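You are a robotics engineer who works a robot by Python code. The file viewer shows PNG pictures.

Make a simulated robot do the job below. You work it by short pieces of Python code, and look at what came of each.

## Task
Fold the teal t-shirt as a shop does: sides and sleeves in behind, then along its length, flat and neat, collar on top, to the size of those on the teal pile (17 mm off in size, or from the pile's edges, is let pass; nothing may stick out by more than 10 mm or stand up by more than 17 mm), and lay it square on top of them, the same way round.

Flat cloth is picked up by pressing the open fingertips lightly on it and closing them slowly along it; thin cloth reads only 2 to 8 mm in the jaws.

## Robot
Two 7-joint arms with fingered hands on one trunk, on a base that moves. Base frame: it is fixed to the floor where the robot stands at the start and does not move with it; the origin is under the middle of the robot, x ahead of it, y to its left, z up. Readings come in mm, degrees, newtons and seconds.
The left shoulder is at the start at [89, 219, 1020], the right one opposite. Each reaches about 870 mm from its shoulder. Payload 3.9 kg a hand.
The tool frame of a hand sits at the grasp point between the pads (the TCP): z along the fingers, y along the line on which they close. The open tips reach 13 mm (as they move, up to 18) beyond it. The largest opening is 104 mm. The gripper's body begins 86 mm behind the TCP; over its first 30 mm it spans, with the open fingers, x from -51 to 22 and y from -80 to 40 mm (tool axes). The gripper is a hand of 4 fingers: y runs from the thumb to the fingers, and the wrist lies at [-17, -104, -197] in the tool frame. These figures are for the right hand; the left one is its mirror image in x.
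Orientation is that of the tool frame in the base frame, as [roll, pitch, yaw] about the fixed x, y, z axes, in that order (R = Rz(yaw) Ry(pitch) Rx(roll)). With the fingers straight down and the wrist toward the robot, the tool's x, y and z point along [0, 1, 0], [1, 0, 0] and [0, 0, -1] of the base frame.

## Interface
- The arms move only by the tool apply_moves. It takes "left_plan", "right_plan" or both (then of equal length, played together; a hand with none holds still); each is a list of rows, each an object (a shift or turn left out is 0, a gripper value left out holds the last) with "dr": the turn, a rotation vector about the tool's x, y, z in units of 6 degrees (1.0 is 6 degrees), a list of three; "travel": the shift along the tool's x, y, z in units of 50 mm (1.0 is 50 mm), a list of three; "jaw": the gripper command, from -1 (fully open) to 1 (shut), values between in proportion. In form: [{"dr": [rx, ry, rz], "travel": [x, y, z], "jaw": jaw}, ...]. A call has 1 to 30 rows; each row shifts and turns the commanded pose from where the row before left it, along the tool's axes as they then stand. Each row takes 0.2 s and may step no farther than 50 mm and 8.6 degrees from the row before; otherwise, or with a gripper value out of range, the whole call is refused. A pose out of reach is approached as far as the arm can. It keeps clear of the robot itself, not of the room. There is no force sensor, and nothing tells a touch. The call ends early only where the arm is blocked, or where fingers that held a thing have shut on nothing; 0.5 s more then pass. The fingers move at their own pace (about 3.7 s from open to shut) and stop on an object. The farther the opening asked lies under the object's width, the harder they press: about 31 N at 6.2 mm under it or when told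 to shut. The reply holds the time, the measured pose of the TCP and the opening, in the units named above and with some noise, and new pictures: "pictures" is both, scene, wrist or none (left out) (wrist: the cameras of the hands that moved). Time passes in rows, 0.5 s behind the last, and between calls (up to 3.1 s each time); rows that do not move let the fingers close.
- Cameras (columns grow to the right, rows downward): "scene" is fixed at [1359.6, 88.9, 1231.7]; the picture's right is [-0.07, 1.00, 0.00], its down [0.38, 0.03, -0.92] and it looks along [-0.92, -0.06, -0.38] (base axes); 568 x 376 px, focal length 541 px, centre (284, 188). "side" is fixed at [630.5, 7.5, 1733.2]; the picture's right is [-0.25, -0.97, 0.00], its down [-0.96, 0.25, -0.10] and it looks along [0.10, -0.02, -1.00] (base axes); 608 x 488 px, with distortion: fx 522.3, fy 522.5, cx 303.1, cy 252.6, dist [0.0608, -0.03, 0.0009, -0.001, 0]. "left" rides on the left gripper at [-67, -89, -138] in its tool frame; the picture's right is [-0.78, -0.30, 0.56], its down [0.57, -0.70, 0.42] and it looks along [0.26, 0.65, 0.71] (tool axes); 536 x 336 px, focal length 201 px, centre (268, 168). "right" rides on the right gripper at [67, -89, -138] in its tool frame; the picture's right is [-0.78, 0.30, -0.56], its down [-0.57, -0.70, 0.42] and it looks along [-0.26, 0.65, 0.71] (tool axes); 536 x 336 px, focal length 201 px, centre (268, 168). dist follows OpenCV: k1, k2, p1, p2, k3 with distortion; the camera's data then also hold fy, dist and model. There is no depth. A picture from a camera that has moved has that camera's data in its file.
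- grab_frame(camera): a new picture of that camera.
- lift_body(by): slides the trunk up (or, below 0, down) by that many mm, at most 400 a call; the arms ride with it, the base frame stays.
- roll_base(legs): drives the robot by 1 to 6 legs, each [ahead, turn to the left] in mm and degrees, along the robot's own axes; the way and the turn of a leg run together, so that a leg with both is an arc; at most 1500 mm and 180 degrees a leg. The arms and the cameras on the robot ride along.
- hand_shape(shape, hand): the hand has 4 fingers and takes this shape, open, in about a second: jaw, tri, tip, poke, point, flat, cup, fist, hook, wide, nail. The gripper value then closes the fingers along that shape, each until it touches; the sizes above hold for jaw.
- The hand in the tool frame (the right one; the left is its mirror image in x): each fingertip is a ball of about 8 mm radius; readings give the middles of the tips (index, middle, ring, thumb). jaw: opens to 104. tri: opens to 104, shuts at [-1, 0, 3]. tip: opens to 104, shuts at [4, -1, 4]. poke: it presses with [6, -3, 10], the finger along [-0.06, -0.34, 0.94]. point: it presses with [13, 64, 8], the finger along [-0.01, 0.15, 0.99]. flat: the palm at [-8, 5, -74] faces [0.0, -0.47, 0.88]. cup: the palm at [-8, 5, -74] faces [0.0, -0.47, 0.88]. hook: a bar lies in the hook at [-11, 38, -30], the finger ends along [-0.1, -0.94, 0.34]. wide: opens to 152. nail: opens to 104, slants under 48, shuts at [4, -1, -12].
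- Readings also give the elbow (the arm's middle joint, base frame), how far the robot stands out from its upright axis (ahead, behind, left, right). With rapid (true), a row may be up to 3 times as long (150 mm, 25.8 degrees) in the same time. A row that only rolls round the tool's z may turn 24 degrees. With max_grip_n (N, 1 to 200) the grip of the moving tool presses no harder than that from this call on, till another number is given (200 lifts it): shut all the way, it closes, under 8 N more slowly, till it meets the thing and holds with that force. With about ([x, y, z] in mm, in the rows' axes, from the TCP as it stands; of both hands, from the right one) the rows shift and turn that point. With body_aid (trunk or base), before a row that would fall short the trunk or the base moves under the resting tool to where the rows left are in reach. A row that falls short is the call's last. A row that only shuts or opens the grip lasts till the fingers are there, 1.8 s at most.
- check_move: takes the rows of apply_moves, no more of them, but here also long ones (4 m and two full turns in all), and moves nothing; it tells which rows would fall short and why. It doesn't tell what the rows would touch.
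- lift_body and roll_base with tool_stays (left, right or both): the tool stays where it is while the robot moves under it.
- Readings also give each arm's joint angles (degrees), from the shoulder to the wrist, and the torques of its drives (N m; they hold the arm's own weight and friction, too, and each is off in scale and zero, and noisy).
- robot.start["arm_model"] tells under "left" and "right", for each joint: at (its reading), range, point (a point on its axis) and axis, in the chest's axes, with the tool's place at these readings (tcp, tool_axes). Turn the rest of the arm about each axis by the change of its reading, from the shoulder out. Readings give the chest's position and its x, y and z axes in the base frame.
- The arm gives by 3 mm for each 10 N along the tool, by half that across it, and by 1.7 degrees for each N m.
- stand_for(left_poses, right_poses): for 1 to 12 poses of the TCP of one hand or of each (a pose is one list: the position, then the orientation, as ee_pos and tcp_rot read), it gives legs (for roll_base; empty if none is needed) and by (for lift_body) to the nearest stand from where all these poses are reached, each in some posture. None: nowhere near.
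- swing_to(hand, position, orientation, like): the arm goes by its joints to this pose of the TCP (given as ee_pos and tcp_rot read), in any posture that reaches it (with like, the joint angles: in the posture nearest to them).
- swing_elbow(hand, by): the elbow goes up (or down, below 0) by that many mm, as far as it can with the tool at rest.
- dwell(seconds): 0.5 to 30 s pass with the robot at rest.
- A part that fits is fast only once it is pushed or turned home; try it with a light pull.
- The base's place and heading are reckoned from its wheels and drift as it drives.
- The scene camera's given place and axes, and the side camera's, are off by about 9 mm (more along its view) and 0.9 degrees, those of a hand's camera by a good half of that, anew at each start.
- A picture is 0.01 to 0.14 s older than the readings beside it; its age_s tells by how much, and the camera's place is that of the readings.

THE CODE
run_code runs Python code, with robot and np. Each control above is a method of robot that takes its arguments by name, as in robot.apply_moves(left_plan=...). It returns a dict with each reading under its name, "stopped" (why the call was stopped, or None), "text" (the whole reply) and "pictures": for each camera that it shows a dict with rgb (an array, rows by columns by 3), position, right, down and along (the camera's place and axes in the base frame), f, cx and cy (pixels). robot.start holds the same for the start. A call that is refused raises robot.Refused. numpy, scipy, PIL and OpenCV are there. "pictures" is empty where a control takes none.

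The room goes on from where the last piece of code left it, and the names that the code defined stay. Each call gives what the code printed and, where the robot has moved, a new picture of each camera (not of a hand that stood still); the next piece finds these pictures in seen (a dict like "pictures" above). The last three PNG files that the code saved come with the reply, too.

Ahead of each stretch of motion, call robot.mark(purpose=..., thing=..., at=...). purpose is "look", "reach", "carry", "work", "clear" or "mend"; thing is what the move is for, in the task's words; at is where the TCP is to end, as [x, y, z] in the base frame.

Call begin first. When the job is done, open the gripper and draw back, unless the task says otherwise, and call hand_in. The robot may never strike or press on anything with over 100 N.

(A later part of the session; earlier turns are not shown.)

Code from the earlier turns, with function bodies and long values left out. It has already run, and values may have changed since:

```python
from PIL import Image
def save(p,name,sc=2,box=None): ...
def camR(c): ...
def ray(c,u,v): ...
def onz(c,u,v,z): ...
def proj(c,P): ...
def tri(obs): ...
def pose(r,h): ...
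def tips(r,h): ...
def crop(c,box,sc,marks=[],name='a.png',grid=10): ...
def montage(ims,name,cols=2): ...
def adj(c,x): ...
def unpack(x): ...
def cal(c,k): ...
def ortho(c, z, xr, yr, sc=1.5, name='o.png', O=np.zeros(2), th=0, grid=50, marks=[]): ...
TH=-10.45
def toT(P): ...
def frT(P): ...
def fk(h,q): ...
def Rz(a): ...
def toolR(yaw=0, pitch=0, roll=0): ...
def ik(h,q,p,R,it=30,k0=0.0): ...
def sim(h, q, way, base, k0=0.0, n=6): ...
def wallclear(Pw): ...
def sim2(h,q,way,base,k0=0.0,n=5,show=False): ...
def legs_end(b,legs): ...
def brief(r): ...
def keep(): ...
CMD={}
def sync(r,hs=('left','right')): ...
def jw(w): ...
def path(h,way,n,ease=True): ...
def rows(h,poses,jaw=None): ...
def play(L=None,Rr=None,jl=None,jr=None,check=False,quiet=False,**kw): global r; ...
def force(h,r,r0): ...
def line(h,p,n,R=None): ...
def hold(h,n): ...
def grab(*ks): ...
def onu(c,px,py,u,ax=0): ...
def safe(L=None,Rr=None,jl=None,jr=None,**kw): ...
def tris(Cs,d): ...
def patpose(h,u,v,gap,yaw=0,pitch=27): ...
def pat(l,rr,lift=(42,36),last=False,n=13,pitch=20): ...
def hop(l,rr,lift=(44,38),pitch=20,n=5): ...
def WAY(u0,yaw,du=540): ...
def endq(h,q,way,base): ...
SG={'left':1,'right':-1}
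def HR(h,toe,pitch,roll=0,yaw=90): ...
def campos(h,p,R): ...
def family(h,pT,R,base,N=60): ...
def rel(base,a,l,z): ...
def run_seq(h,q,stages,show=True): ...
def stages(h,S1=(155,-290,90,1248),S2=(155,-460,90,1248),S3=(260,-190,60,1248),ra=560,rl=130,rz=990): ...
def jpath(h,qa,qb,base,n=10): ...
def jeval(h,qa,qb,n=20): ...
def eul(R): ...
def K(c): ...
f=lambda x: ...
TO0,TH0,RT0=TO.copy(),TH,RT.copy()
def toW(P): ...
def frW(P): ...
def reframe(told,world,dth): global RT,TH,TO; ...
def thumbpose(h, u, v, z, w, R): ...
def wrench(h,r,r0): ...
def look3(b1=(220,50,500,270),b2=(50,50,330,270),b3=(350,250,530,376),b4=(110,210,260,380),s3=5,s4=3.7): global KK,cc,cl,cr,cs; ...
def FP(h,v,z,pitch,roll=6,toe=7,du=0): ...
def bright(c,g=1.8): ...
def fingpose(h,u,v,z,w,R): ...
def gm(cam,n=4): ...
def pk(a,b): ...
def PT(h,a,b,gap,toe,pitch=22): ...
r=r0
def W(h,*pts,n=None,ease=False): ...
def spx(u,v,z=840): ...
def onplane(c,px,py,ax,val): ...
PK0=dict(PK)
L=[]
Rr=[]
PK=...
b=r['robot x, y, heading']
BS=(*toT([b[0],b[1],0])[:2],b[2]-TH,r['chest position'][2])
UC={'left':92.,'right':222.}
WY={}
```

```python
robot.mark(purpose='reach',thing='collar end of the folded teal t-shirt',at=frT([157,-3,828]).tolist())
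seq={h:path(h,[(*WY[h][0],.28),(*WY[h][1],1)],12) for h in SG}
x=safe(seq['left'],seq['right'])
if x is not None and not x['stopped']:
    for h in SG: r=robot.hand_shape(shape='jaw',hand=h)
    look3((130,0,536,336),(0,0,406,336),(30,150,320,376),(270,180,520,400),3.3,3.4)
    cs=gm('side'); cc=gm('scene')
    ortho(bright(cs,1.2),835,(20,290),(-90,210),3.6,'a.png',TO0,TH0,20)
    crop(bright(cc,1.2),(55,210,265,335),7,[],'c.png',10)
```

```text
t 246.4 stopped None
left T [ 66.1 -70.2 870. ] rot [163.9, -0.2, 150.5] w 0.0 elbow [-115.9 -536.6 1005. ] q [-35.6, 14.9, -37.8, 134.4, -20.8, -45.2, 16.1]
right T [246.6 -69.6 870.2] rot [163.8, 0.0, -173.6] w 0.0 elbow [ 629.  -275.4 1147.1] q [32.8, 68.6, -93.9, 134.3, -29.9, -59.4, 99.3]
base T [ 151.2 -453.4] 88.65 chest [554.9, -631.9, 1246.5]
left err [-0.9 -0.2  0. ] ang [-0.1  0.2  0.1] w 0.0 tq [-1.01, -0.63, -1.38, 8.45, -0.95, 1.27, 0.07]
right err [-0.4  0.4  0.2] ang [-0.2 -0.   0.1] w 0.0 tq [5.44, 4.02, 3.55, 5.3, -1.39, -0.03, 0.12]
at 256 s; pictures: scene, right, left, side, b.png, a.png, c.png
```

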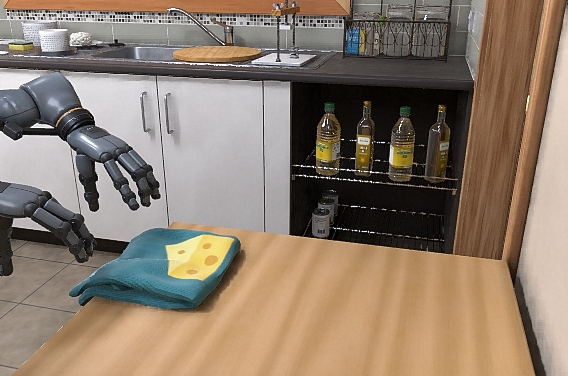

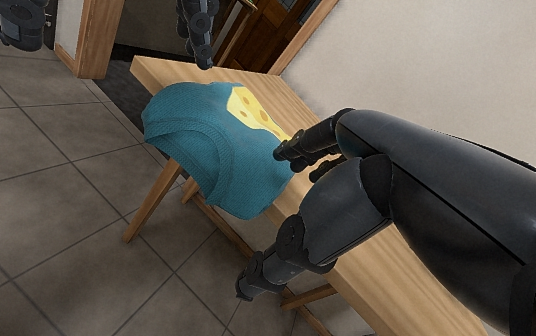

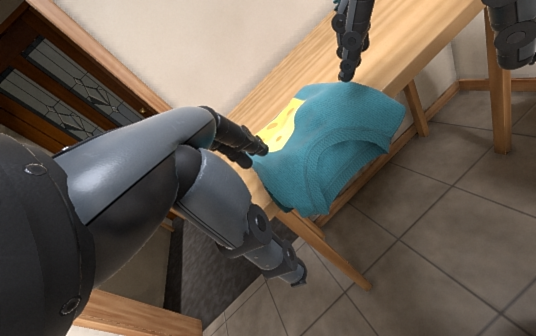

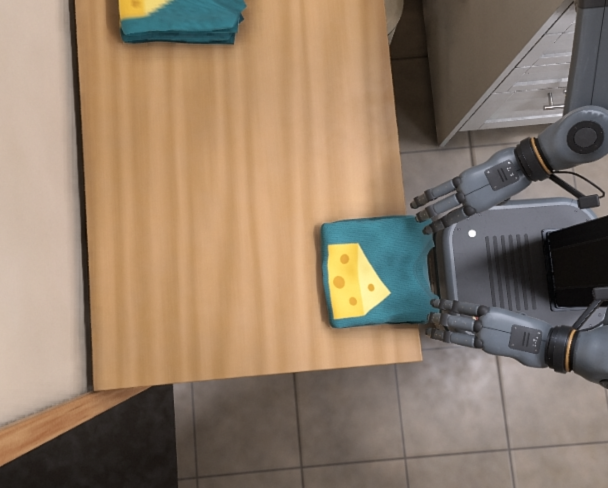

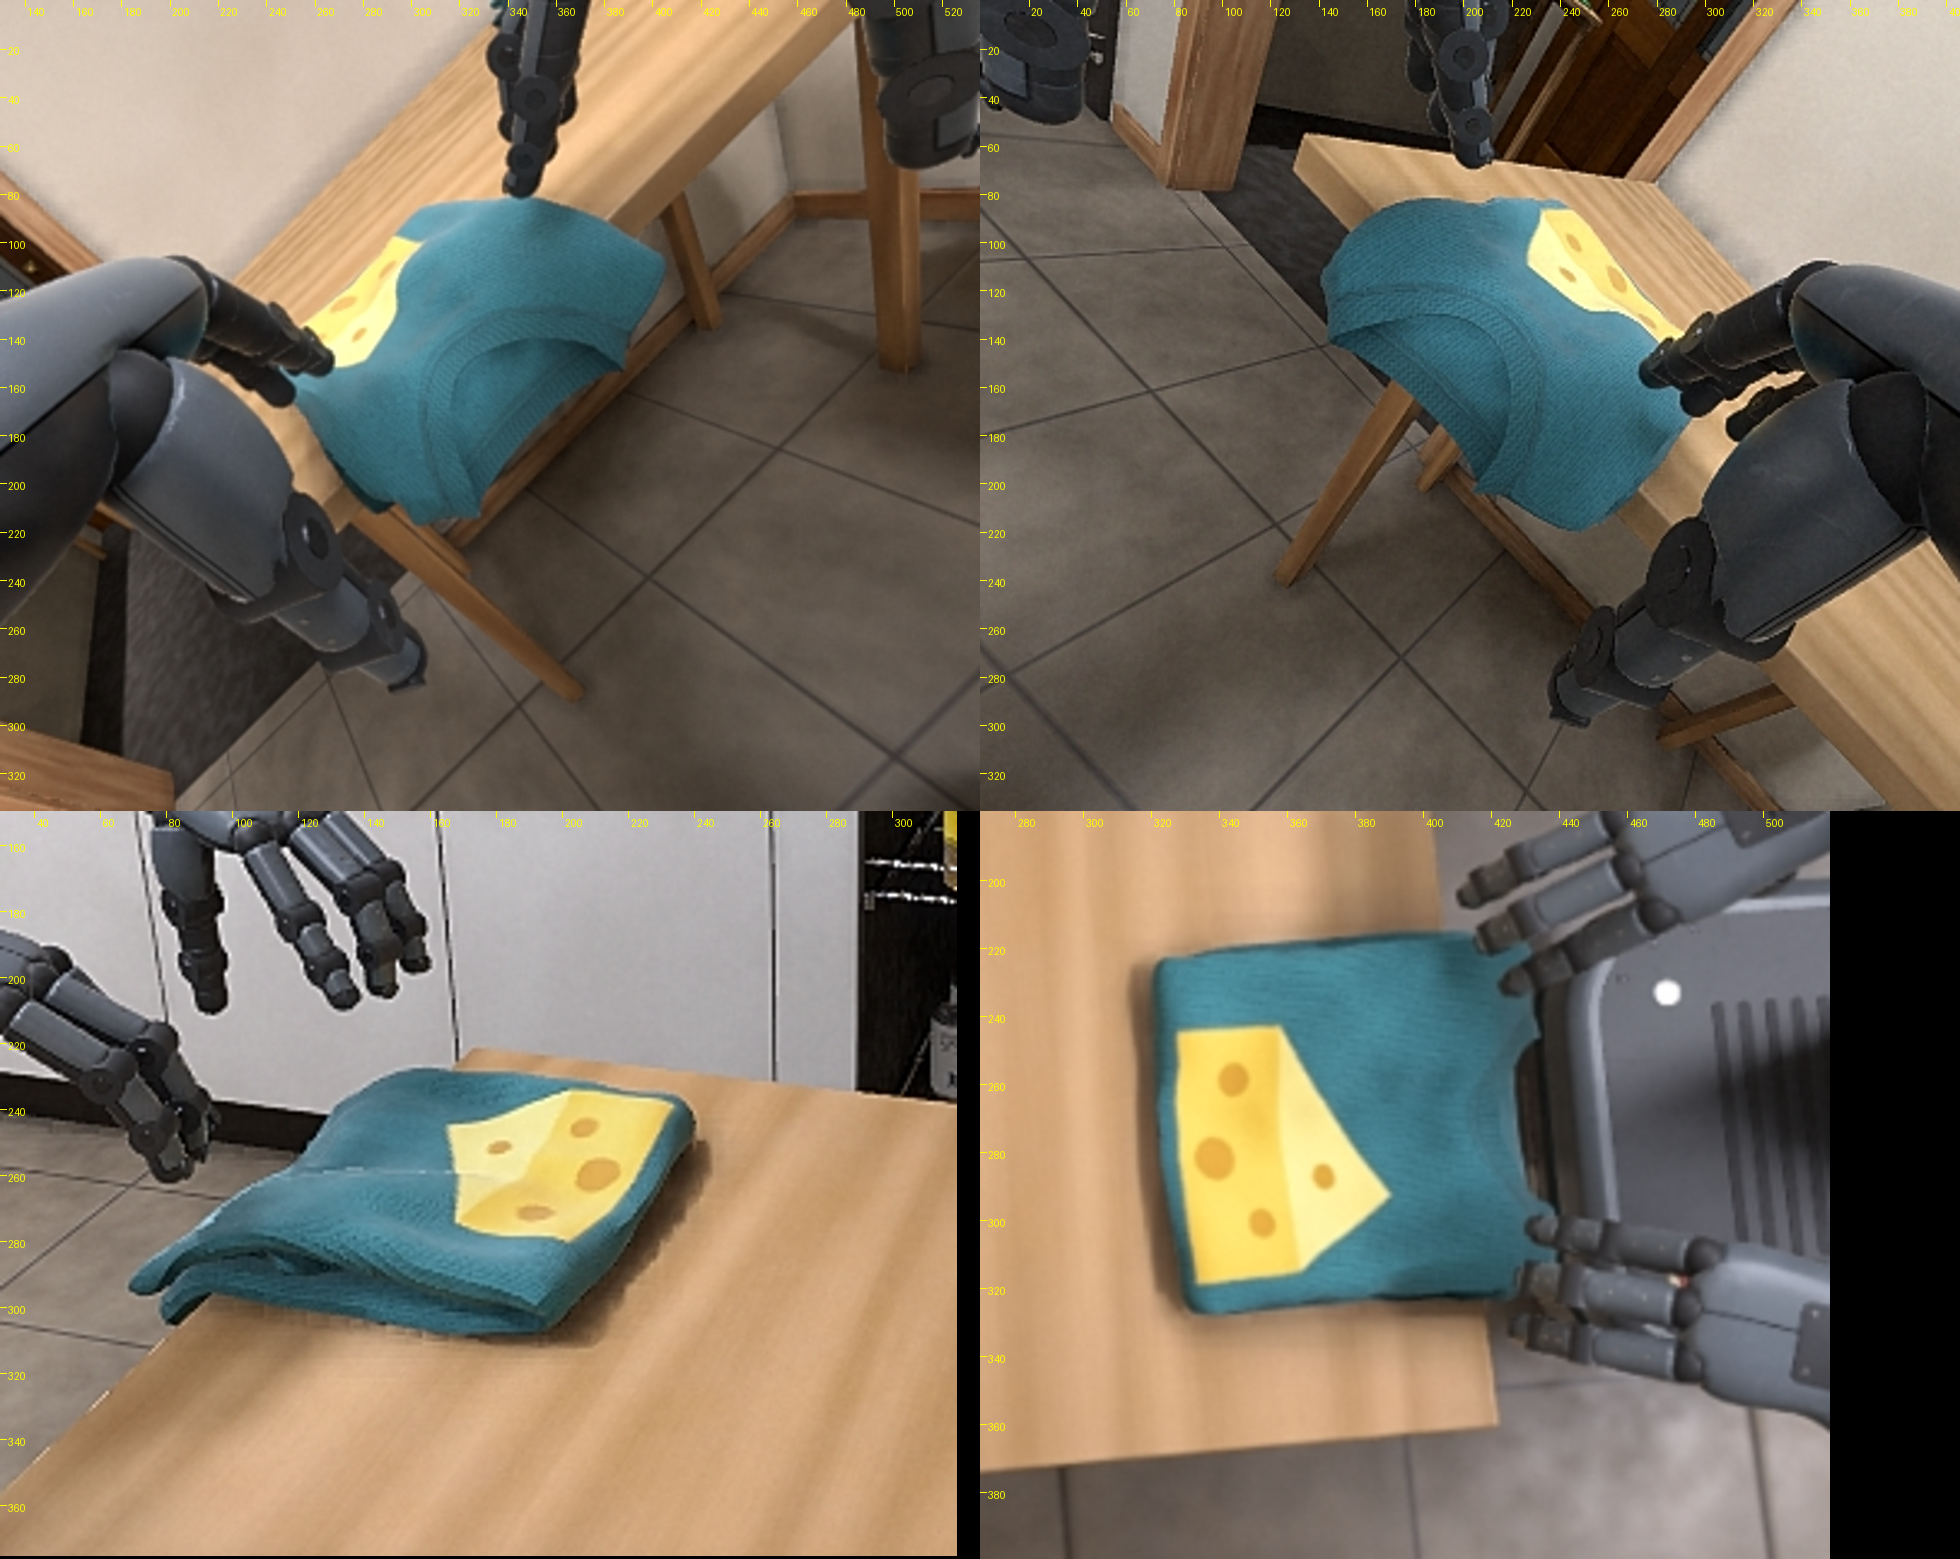

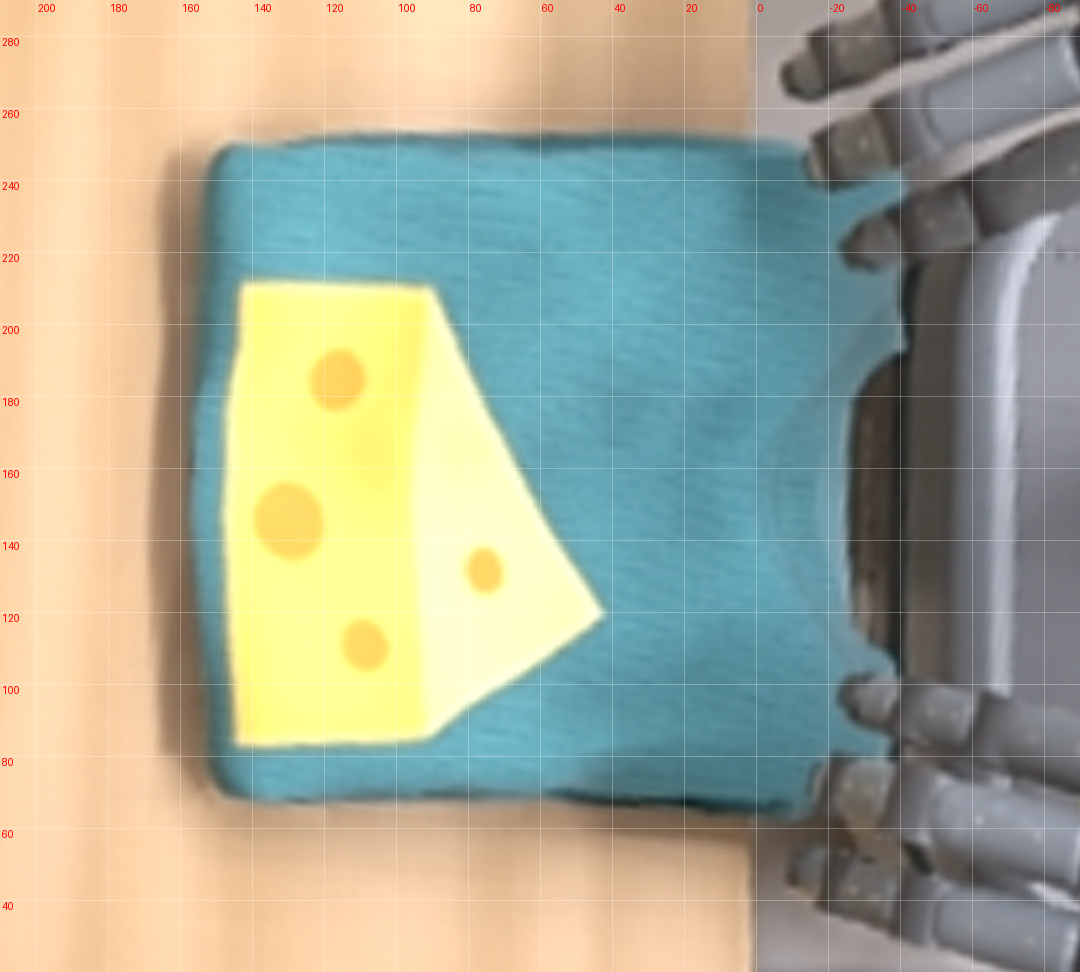

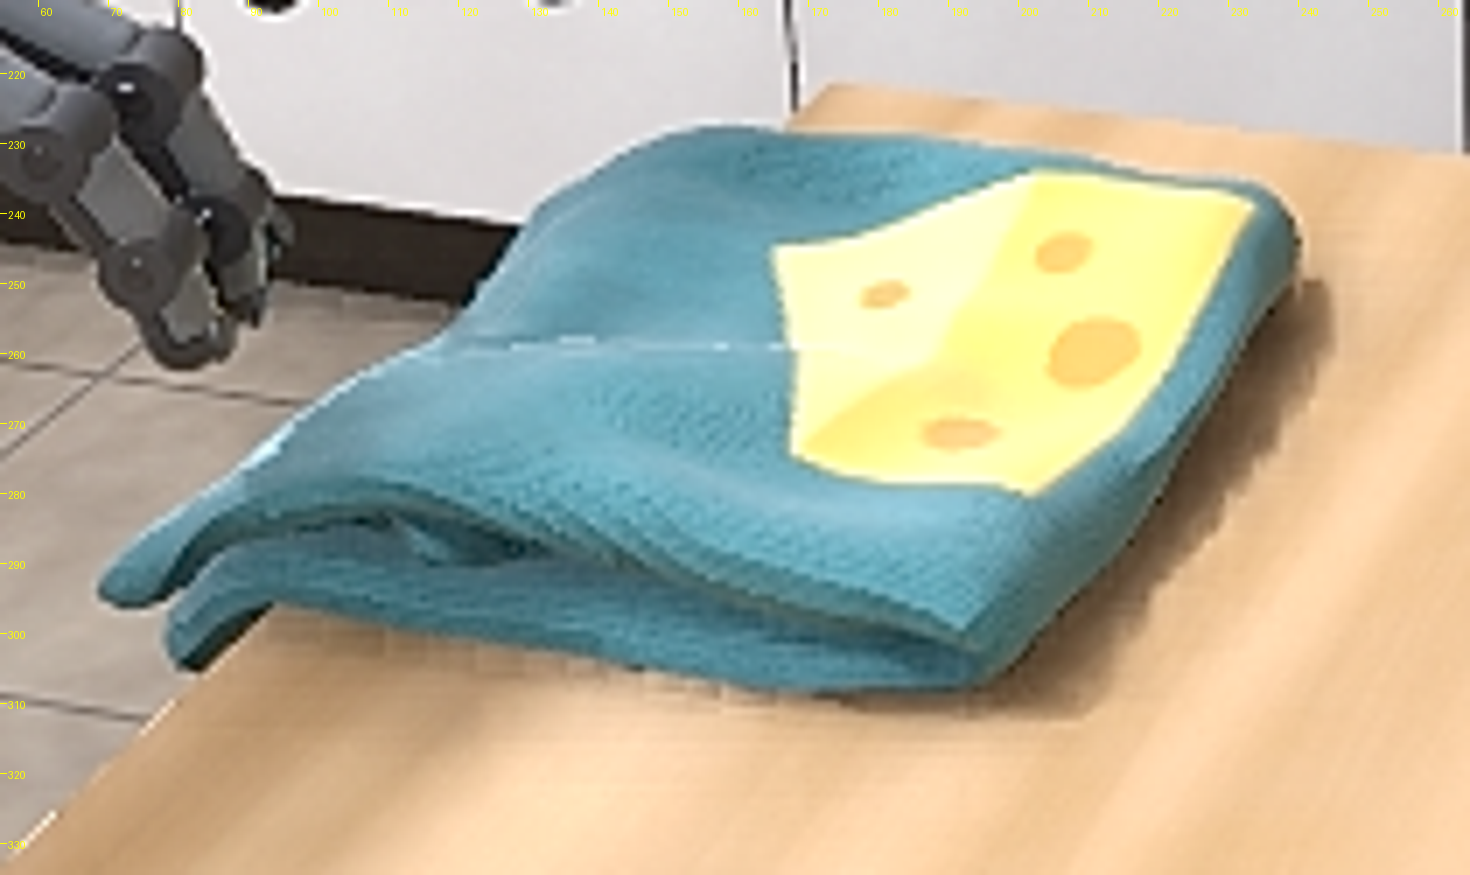

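```python
r=robot.swing_elbow(hand='left',by=125); brief(r); sync(r)
def TP3(h,u,v,z,w,pitch,toe=12):
    R=HR(h,toe,pitch,0); return (np.array([u,v,z])-R@np.array([0,-(w/2+8),3.]),R)
UC={'left':93.,'right':224.}
WY={h:[(np.array([UC[h]-SG[h]*20,-88,848.]),HR(h,15,45,0)),TP3(h,UC[h]-SG[h]*8,-72,772,90,74)] for h in SG}
for h in SG: sim2(h,np.array(r[h+'_joint angles']),WY[h]+[TP3(h,UC[h],-12,775,90,74),TP3(h,UC[h],-12,822,4,70),((UC[h],40,870),HR(h,14,55,0)),((UC[h],100,1000),HR(h,14,35,0)),((UC[h],100,1100),HR(h,14,30,0))],BS,0,n=15,show=True)
seq={h:path(h,WY[h],12) for h in SG}
play(seq['left'],seq['right'],jw(90),jw(90),check=True)
```

```text
t 260.4 stopped None
left T [ 66.6 -70.2 870. ] rot [163.8, 0.1, 150.7] w 96.8 elbow [-319.4 -281.8 1132. ] q [22.9, 68.8, -85.8, 135.1, -31.2, -59.9, 96.0]
right T [246.6 -70.  870.2] rot [163.9, 0.0, -173.5] w 96.5 elbow [ 629.  -275.4 1147.1] q [32.8, 68.6, -93.9, 134.3, -29.8, -59.3, 99.2]
base T [ 151.2 -453.4] 88.65 chest [555.0, -632.4, 1246.5]
left [ 73. -88. 848.] err 0 q [ 10.  58. -86. 114. -80. -68. 123.] elbow [-298. -326. 1074.] wrist [   2. -289.  913.]
left [ 87.4 -60.5 823.8] err 0 q [  11.   38.  -83.   80. -104.  -87.  142.] elbow [-224. -316. 1008.] wrist [  26. -270.  777.]
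left [ 95.4  -0.5 826.8] err 0 q [  16.   36.  -82.   75. -100.  -83.  145.] elbow [-210. -285. 1009.] wrist [  34. -210.  780.]
left [ 93.1 -11.4 832.4] err 0 q [ 15.  40. -82.  82. -97. -81. 141.] elbow [-227. -292. 1017.] wrist [  31. -223.  801.]
left (93.0, 40, 870) err 0 q [ 21.  50. -80.  99. -78. -63. 129.] elbow [-263. -268. 1058.] wrist [  23. -170.  897.]
left (93.0, 100, 1000) err 0 q [ 40.  63. -74. 126. -23. -59.  97.] elbow [-291. -210. 1148.] wrist [  29.  -88. 1101.]
left (93.0, 100, 1100) err 0 q [ 53.  69. -68. 137.   4. -65.  87.] elbow [-298. -191. 1211.] wrist [  31.  -79. 1218.]
right [244. -88. 848.] err 0 q [ 18.  60. -93. 114. -78. -69. 126.] elbow [ 609. -319. 1086.] wrist [ 315. -289.  913.]
right [229.6 -60.5 823.8] err 0 q [  15.   39.  -89.   79. -101.  -89.  143.] elbow [ 535. -314. 1014.] wrist [ 291. -270.  778.]
right [221.6  -0.5 826.8] err 0 q [ 21.  36. -87.  75. -97. -85. 146.] elbow [ 520. -283. 1016.] wrist [ 283. -210.  781.]
right [223.9 -11.4 832.4] err 0 q [ 20.  40. -88.  82. -94. -82. 142.] elbow [ 537. -288. 1025.] wrist [ 286. -223.  801.]
right (224.0, 40, 870) err 0 q [ 28.  51. -87.  99. -75. -65. 132.] elbow [ 573. -261. 1073.] wrist [ 294. -170.  897.]
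right (224.0, 100, 1000) err 0 q [ 50.  64. -84. 125. -23. -57. 103.] elbow [ 602. -210. 1179.] wrist [ 288.  -88. 1101.]
right (224.0, 100, 1100) err 0 q [ 64.  72. -79. 136.   5. -60.  93.] elbow [ 610. -202. 1249.] wrist [ 286.  -79. 1218.]
max step {'left_plan': (7, np.float64(6.9)), 'right_plan': (7, np.float64(7.0))}
every row is in reach
left fingertips at the last pose, as now bent (base frame): [[588.0, -222.0, 879.0], [567.0, -212.0, 880.0], [544.0, -206.0, 881.0], [563.0, -250.0, 766.0]]
right fingertips at the last pose, as now bent (base frame): [[696.0, -245.0, 878.0], [719.0, -243.0, 880.0], [743.0, -246.0, 881.0], [708.0, -279.0, 766.0]]
at 261 s; pictures: scene, side
```

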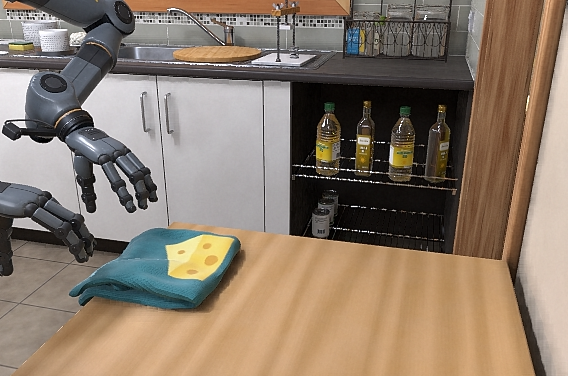

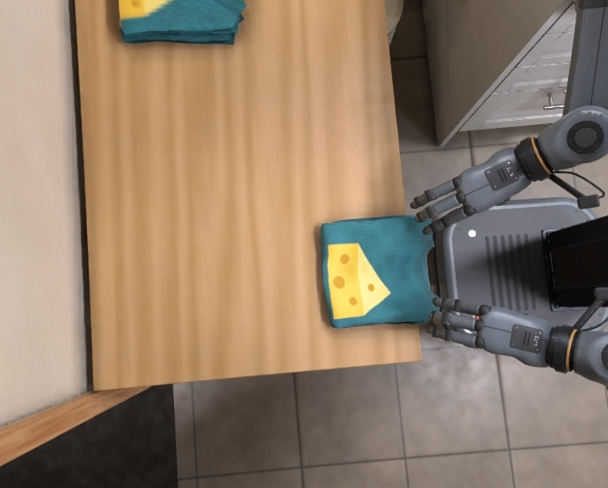

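```python
cl0,cr0=gm('left'),gm('right')
robot.mark(purpose='reach',thing='collar end of the folded teal t-shirt',at=frT([157,-11,832]).tolist())
x=safe(seq['left'],seq['right'],jw(90),jw(90))
cl,cr=gm('left'),gm('right'); cs=gm('side'); cc=gm('scene')
tp=np.vstack([tips(r,'left'),tips(r,'right')]); print(toT(tp))
ed=[frT([u,0,z]) for u in range(0,400,20) for z in (823.5,803.5)]
a=crop(bright(cl,1.5),(180,0,536,336),2.75,proj(cl,np.array(ed)),None,20); b=crop(bright(cr,1.5),(0,0,356,336),2.75,proj(cr,np.array(ed)),None,20)
im=Image.new('RGB',(1960,930)); im.paste(a,(0,0)); im.paste(b,(980,0)); im.save('a.png')
a=crop(bright(cl0,1.2),(180,0,536,336),2.75,proj(cl0,np.array(ed)),None,20); b=crop(bright(cr0,1.2),(60,0,416,336),2.75,proj(cr0,np.array(ed)),None,20)
im=Image.new('RGB',(1960,930)); im.paste(a,(0,0)); im.paste(b,(980,0)); im.save('b.png')
crop(bright(cc,1.2),(20,180,230,360),5,proj(cc,frW(toT(tp))),'c.png',10)
```

```text
t 270.7 stopped None
left T [ 87.9 -61.1 824. ] rot [106.2, -0.1, 156.6] w 90.4 elbow [-222.8 -306.1 1011.1] q [12.5, 39.0, -86.5, 80.0, -101.3, -89.3, 141.6]
right T [228.7 -60.4 823.9] rot [106.0, 0.0, -179.3] w 89.3 elbow [ 534.3 -300.5 1017. ] q [18.1, 38.8, -92.9, 79.2, -97.8, -90.9, 142.9]
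base T [ 151.2 -453.4] 88.65 chest [555.1, -632.3, 1247.0]
left err [ 0.5 -0.5  0.2] ang [0.2 0.1 0.1] w 90.4 tq [4.26, 3.6, 2.23, 5.31, -0.2, -0.62, -0.01]
right err [-0.9  0.1  0.1] ang [-0.   0.1 -0. ] w 89.3 tq [3.74, 2.75, 1.98, 4.42, -0.52, -0.7, 0.14]
[[104.4 -45.3 873.3]
 [ 80.8 -41.1 872.7]
 [ 58.2 -39.4 874.9]
 [ 85.3 -72.7 771. ]
 [213.1 -45.3 873.3]
 [235.2 -40.4 873.6]
 [259.2 -38.9 875.1]
 [231.1 -72.2 770.3]]
at 271 s; pictures: scene, right, left, side, a.png, b.png, c.png
```

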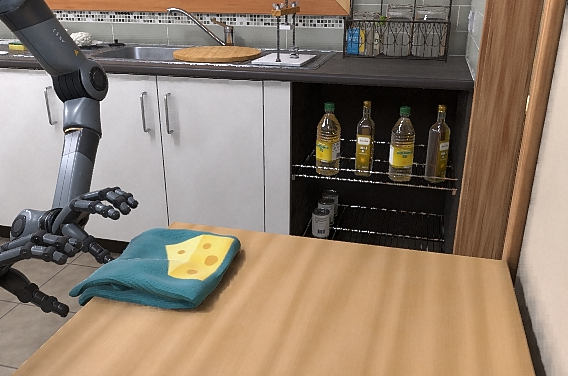

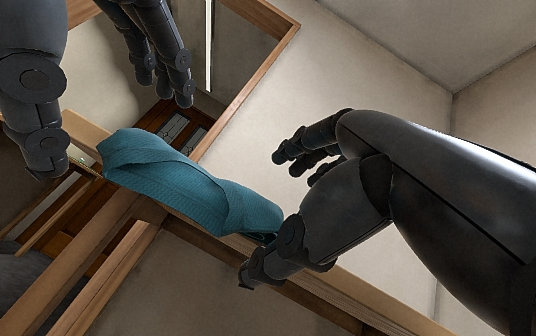

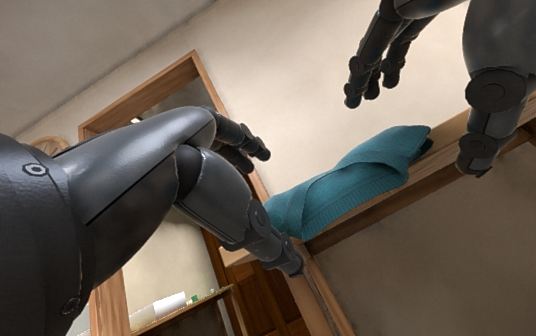

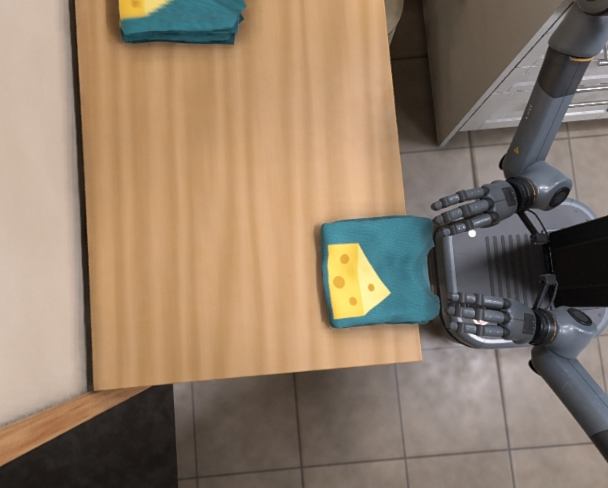

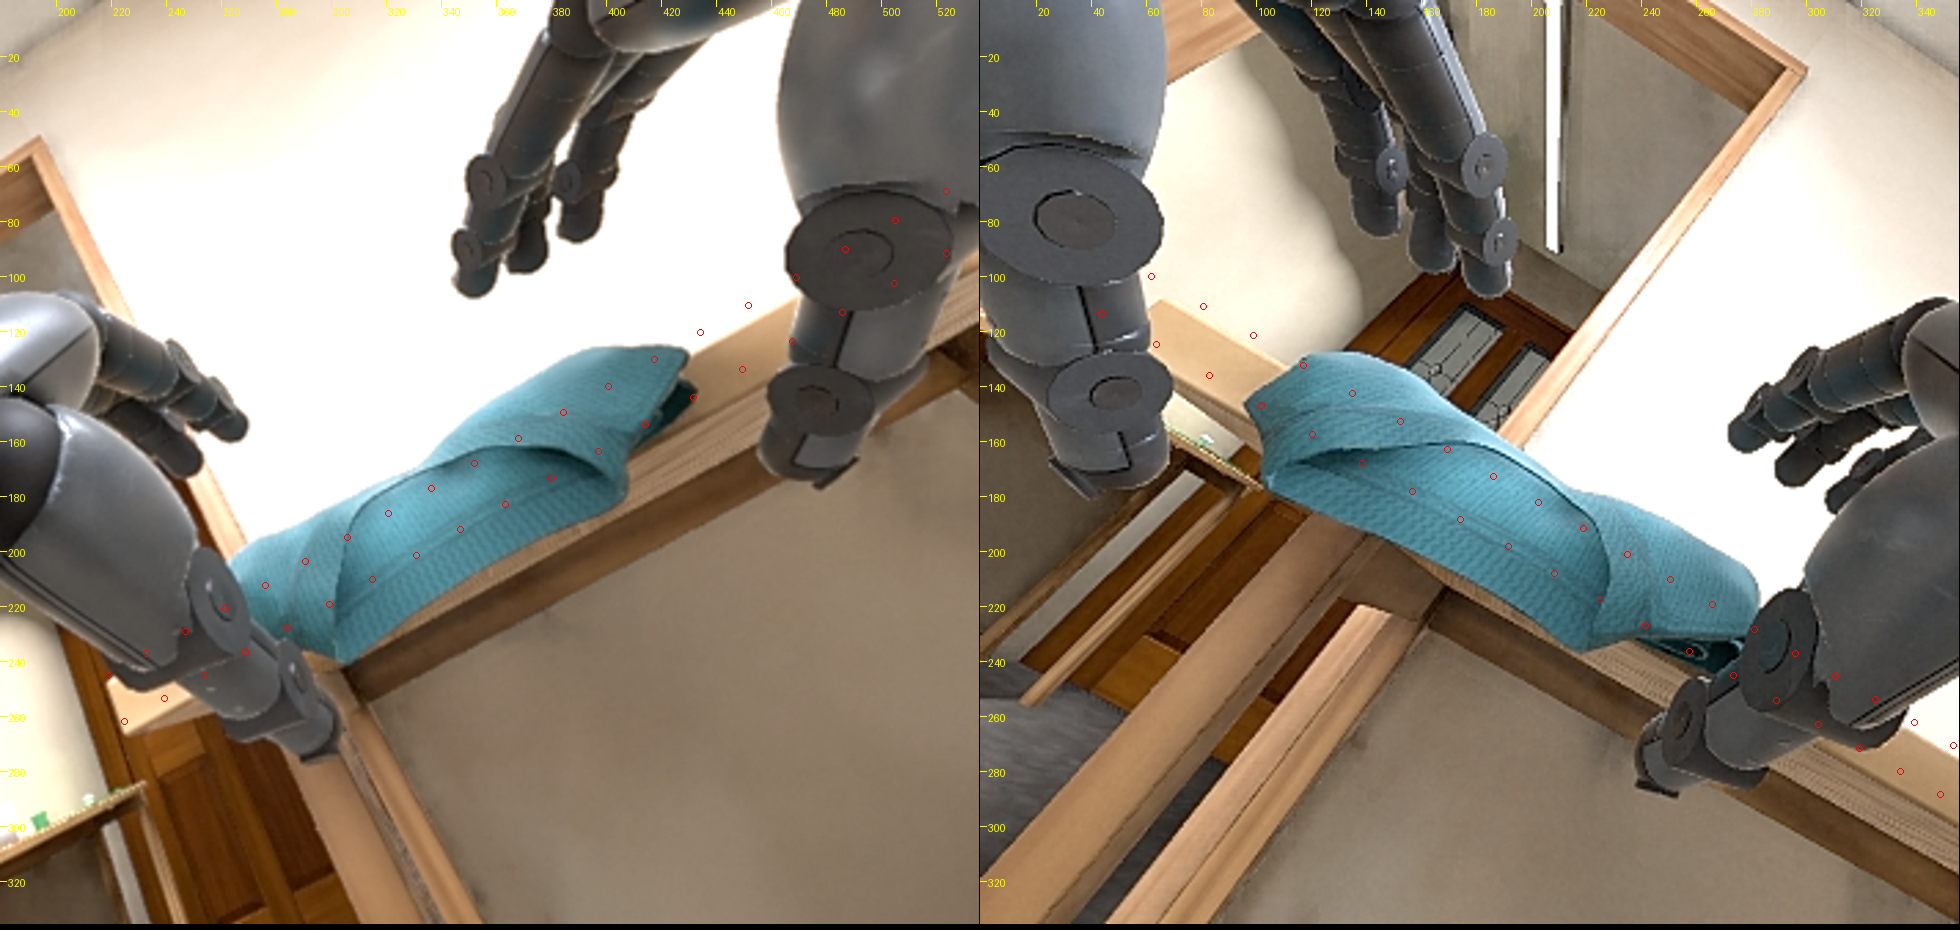

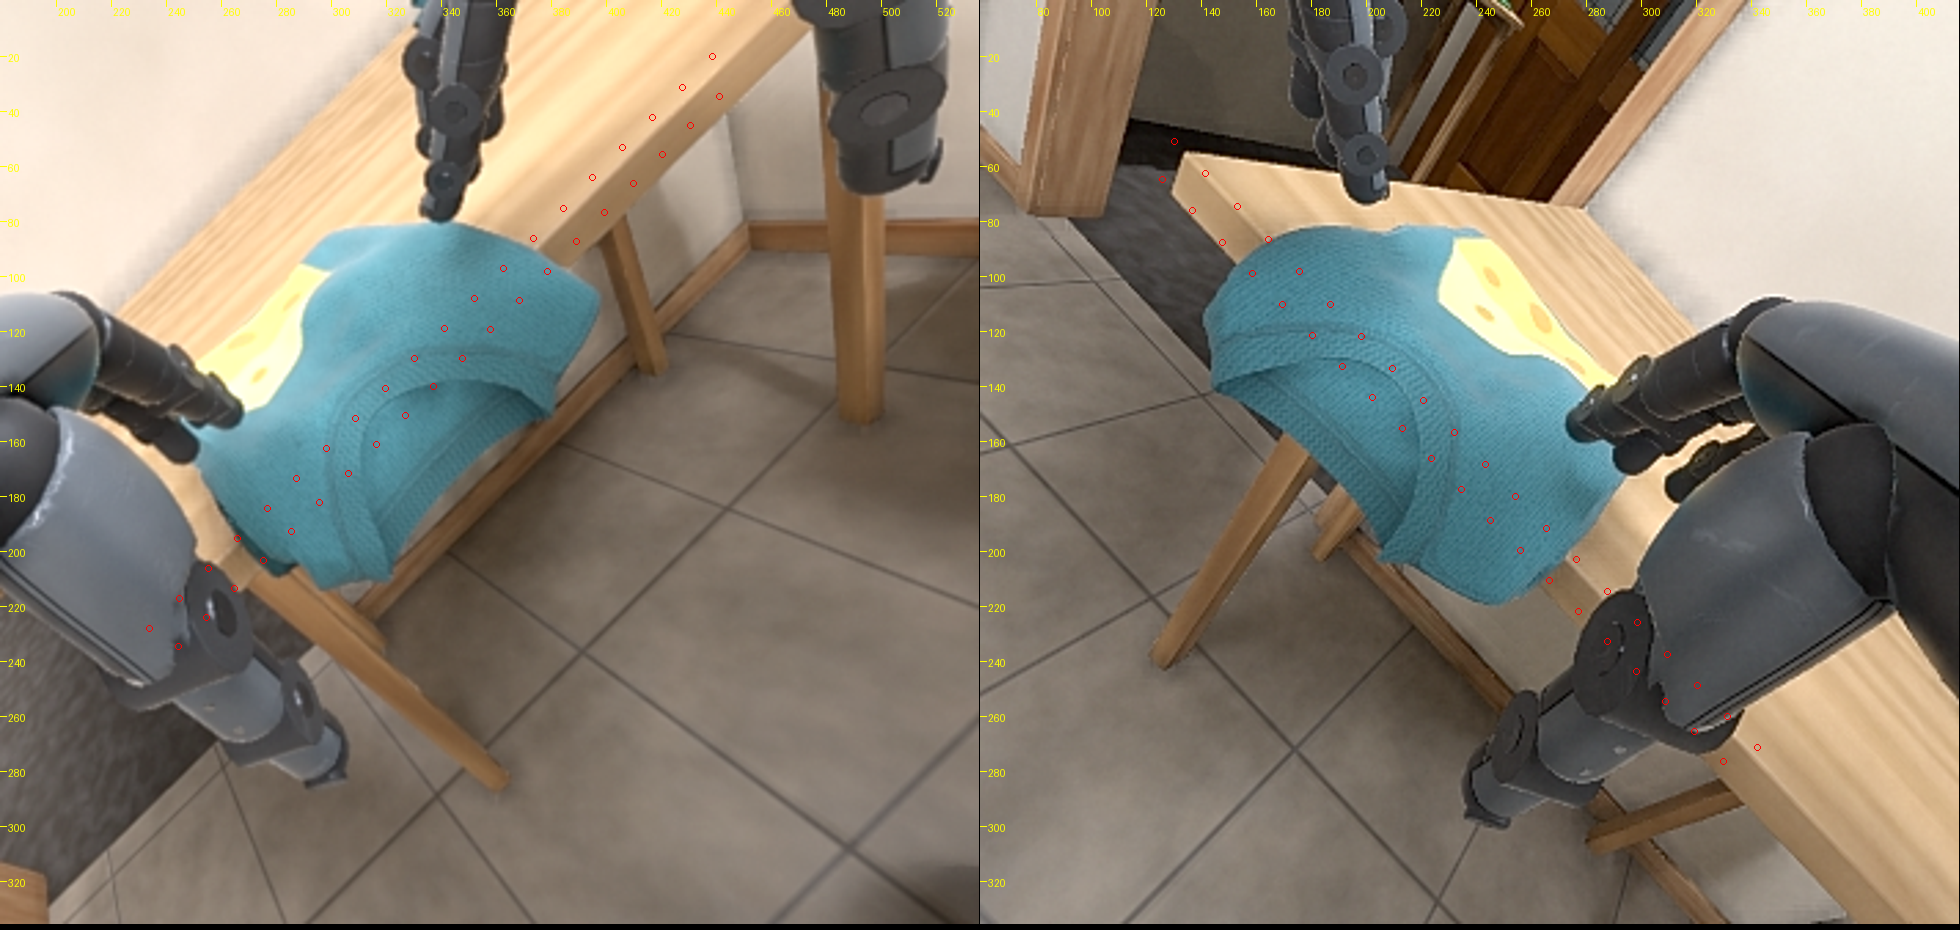

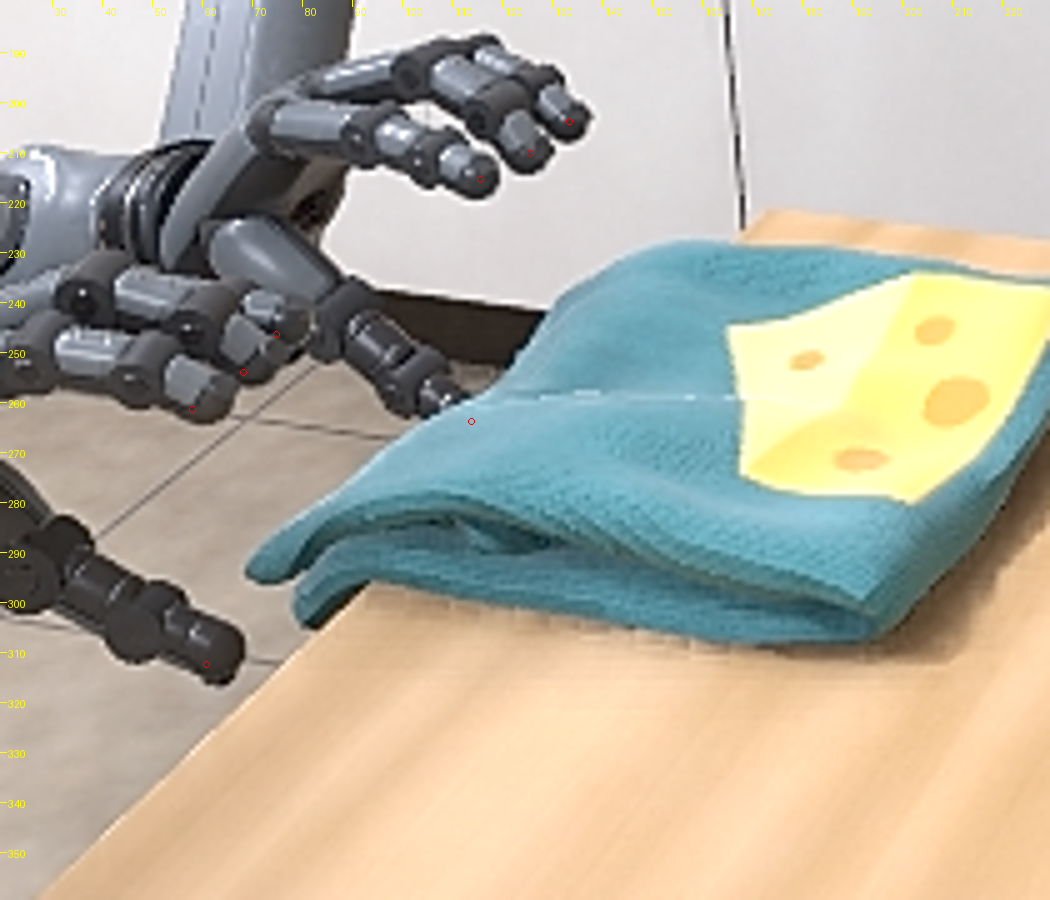

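```python
seq={h:path(h,[(*TP3(h,UC[h]-SG[h]*4,-48,764,84,79),.4),(*TP3(h,UC[h],-13,770,76,82),1)],8) for h in SG}
x=safe(seq['left'],seq['right'],jw(76),jw(76))
def look4():
    global cl,cr,cs,cc,tp
    l_,r_,s_,c_=grab('left','right','side','scene'); cl,cr,cs,cc=cal(l_,'left'),cal(r_,'right'),cal(s_,'side'),cal(c_,'scene')
    tp=np.vstack([tips(r,'left'),tips(r,'right')]); print(toT(tp))
    a=crop(bright(cl,1.5),(180,0,536,300),2.75,[],None,20); b=crop(bright(cr,1.5),(0,0,356,300),2.75,[],None,20)
    c_=crop(bright(cc,1.2),(20,190,250,340),4.2,proj(cc,frW(toT(tp))),None,20); d_=crop(cs,(310,195,520,345),4.2,[],None,20)
    im=Image.new('RGB',(1960,1460)); im.paste(a,(0,0)); im.paste(b,(980,0)); im.paste(c_,(0,828)); im.paste(d_,(980,828)); im.save('a.png')
look4()
```

```text
t 272.6 stopped None
left T [ 93.7  -9.6 815.9] rot [98.1, -0.1, 156.4] w 75.2 elbow [-182.9 -280.7  995.9] q [16.9, 30.5, -83.8, 63.4, -103.8, -92.9, 150.3]
right T [222.6  -9.3 815.9] rot [98.2, -0.3, -179.3] w 73.4 elbow [ 493.1 -279.4 1001.9] q [21.3, 30.0, -89.8, 62.4, -99.8, -94.0, 151.6]
base T [ 151.2 -453.4] 88.65 chest [555.1, -632.0, 1246.9]
left err [ 0.   0.1 -0.1] ang [ 0.1 -0.1  0.1] w 75.2 tq [5.84, 2.73, 2.69, 4.31, -0.04, -0.77, 0.0]
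right err [-0.6  0.4 -0.1] ang [0.2 0.2 0.3] w 73.4 tq [5.7, 1.88, 2.06, 3.69, -0.34, -0.75, 0.13]
[[106.7  -1.9 859.4]
 [ 85.3   3.1 861. ]
 [ 62.3   3.6 861.6]
 [ 92.4 -12.9 768.2]
 [209.2  -1.8 860.9]
 [231.2   3.2 860.4]
 [254.5   4.6 861.1]
 [222.8 -12.9 769.3]]
at 273 s; pictures: scene, right, left, side, a.png
```

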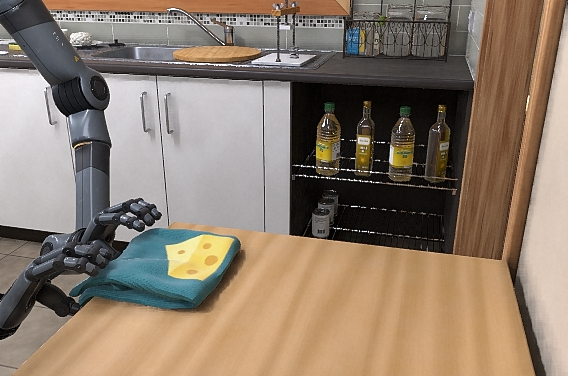

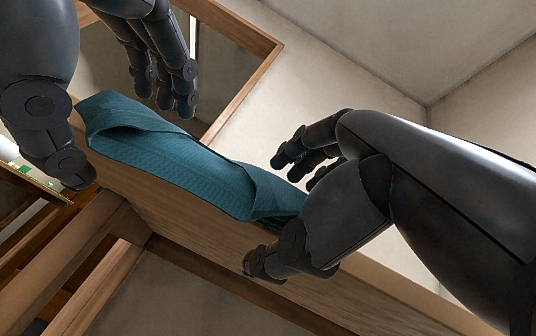

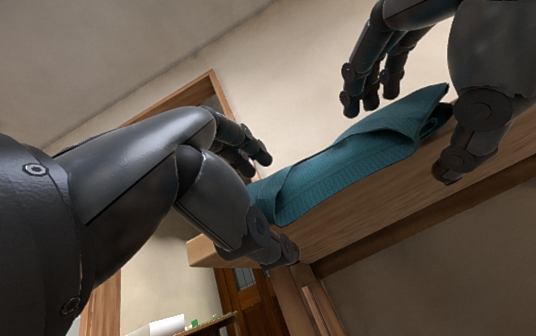

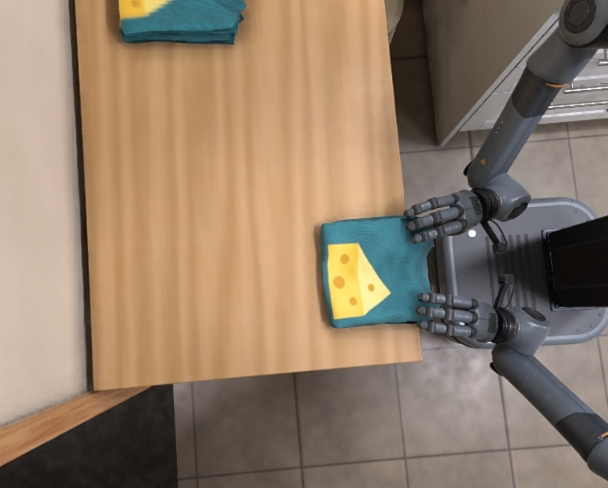

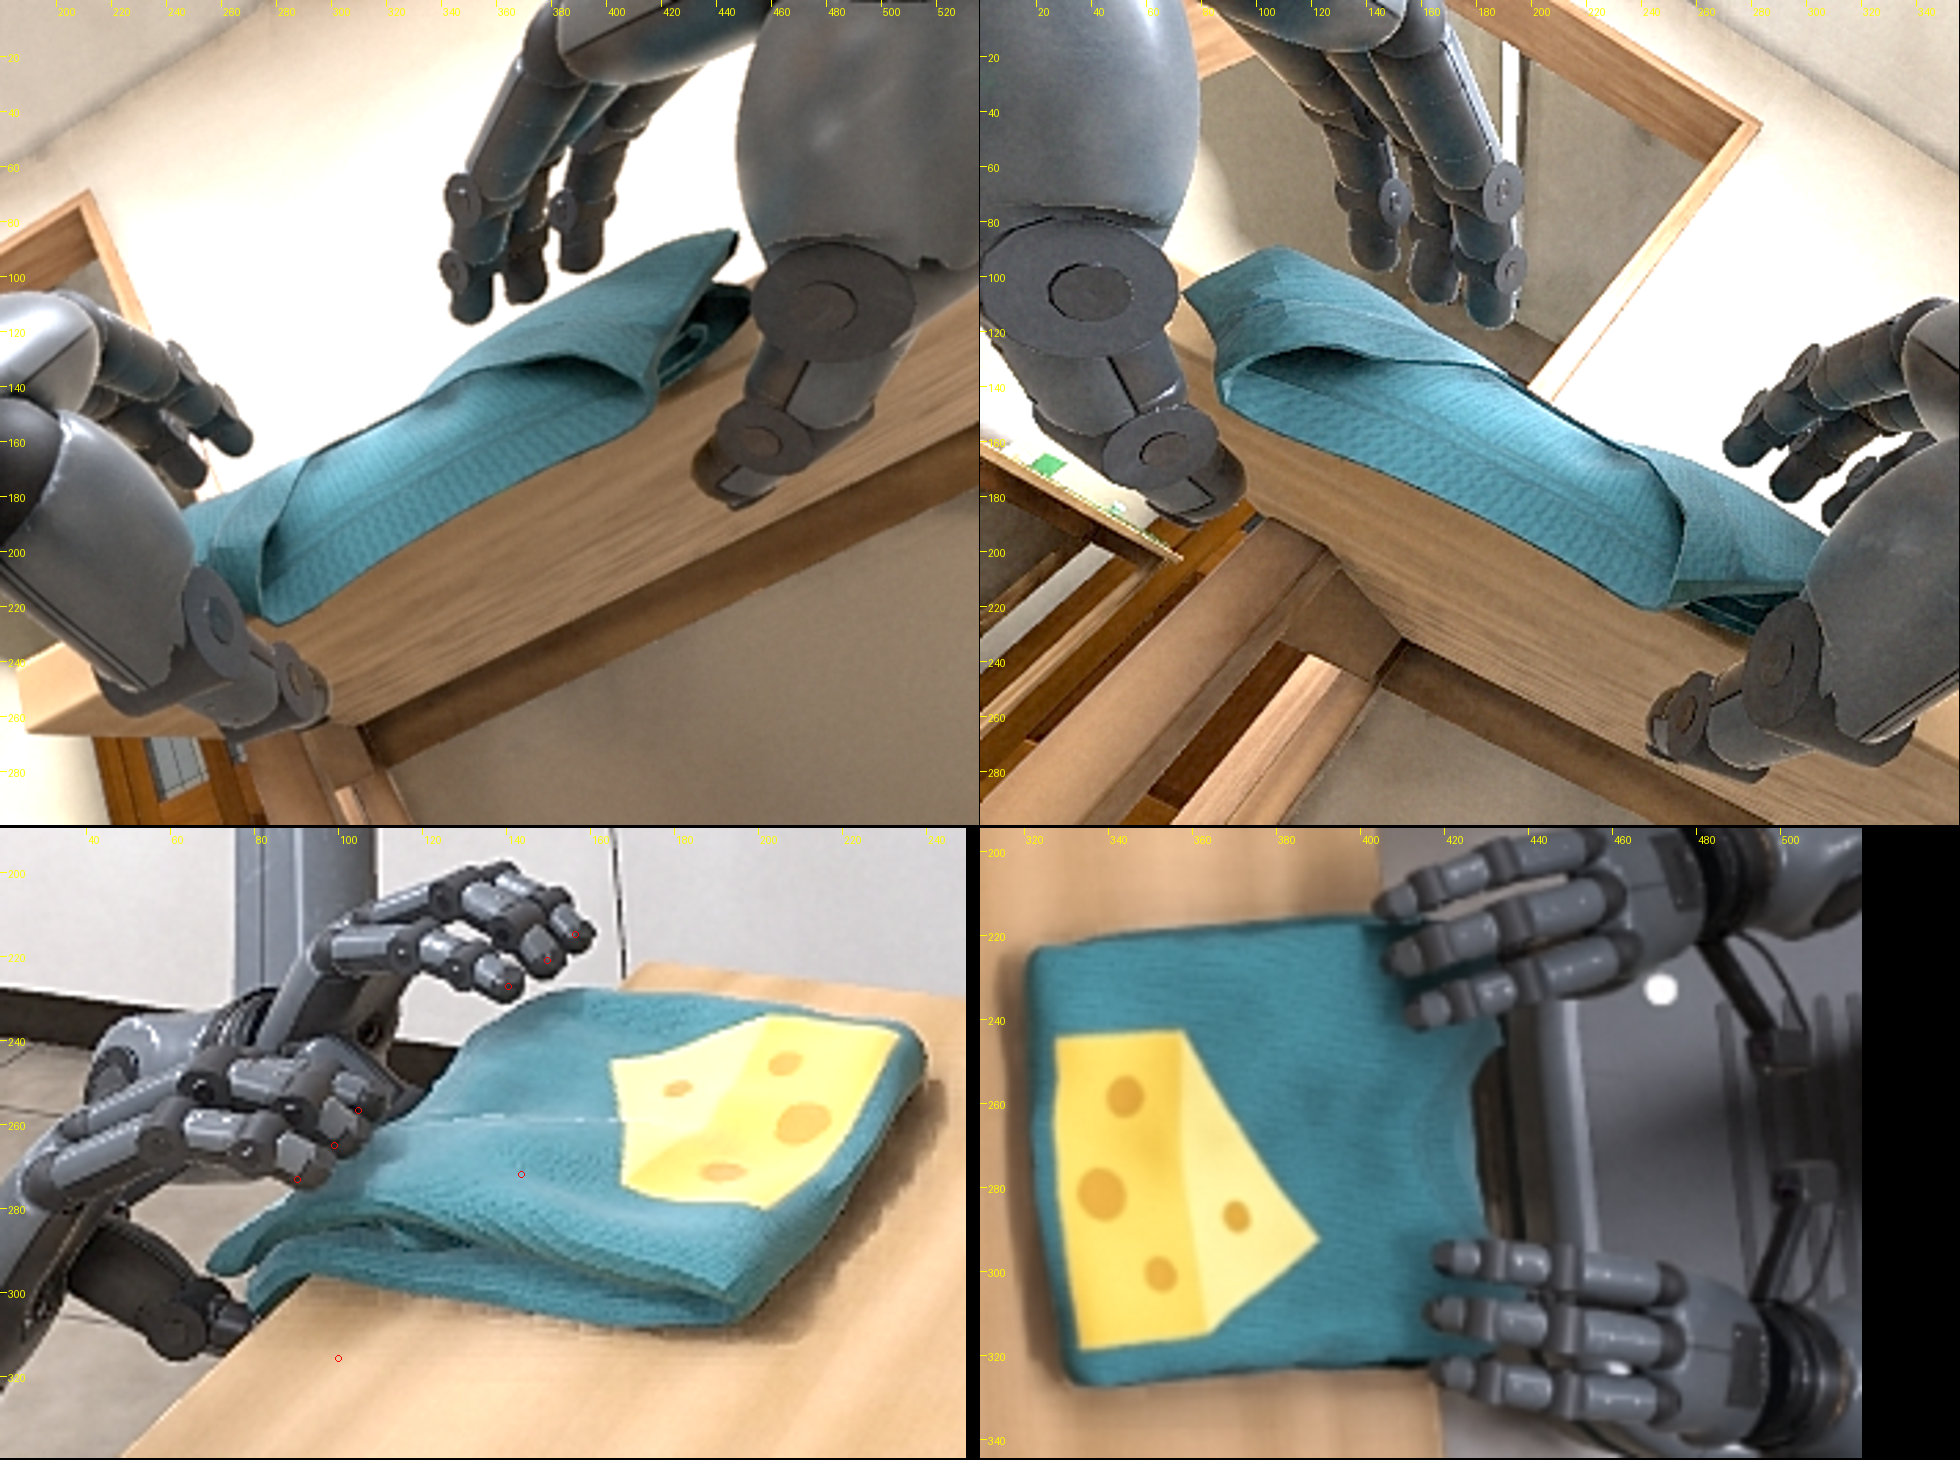

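```python
print('hemR',onplane(cc,81,305,0,251),onplane(cc,78,300,0,251),'shoulderR',onplane(cc,70,295,0,243))
for px in ((80,311),(50,337),(167.5,228)): print('edge',onplane(cc,*px,2,823.5))
for px in ((404.5,205),(419,340)): print('edge side',toW(onz(cs,*px,823.5)))
print('R mid front',toW(onz(cs,405.3,225,861)),'L mid front',toW(onz(cs,415.3,309.5,861)),'L idx',toW(onz(cs,416.7,296,860)),'R idx',toW(onz(cs,411,237.5,860)))
a=crop(bright(cl,1.5),(370,70,480,170),8,[],None,10); b=crop(bright(cr,1.5),(40,70,150,170),8,[],None,10)
im=Image.new('RGB',(1760,800)); im.paste(a,(0,0)); im.paste(b,(880,0)); im.save('a.png')
```

```text
hemR [251.  -20.2 804.9] [251.  -23.8 812.4] shoulderR [243.  -41.9 812.4]
edge [287.    5.1 823.5]
edge [343.8   2.1 823.5]
edge [ 31.4   5.2 823.5]
edge side [271.4  -0.2 823.5]
edge side [ 34.5   0.3 823.5]
R mid front [230.3  10.2 861. ] L mid front [ 87.6   8.8 861. ] L idx [109.6   3.8 860. ] R idx [208.4   2.6 860. ]
at 273 s; pictures: a.png
```

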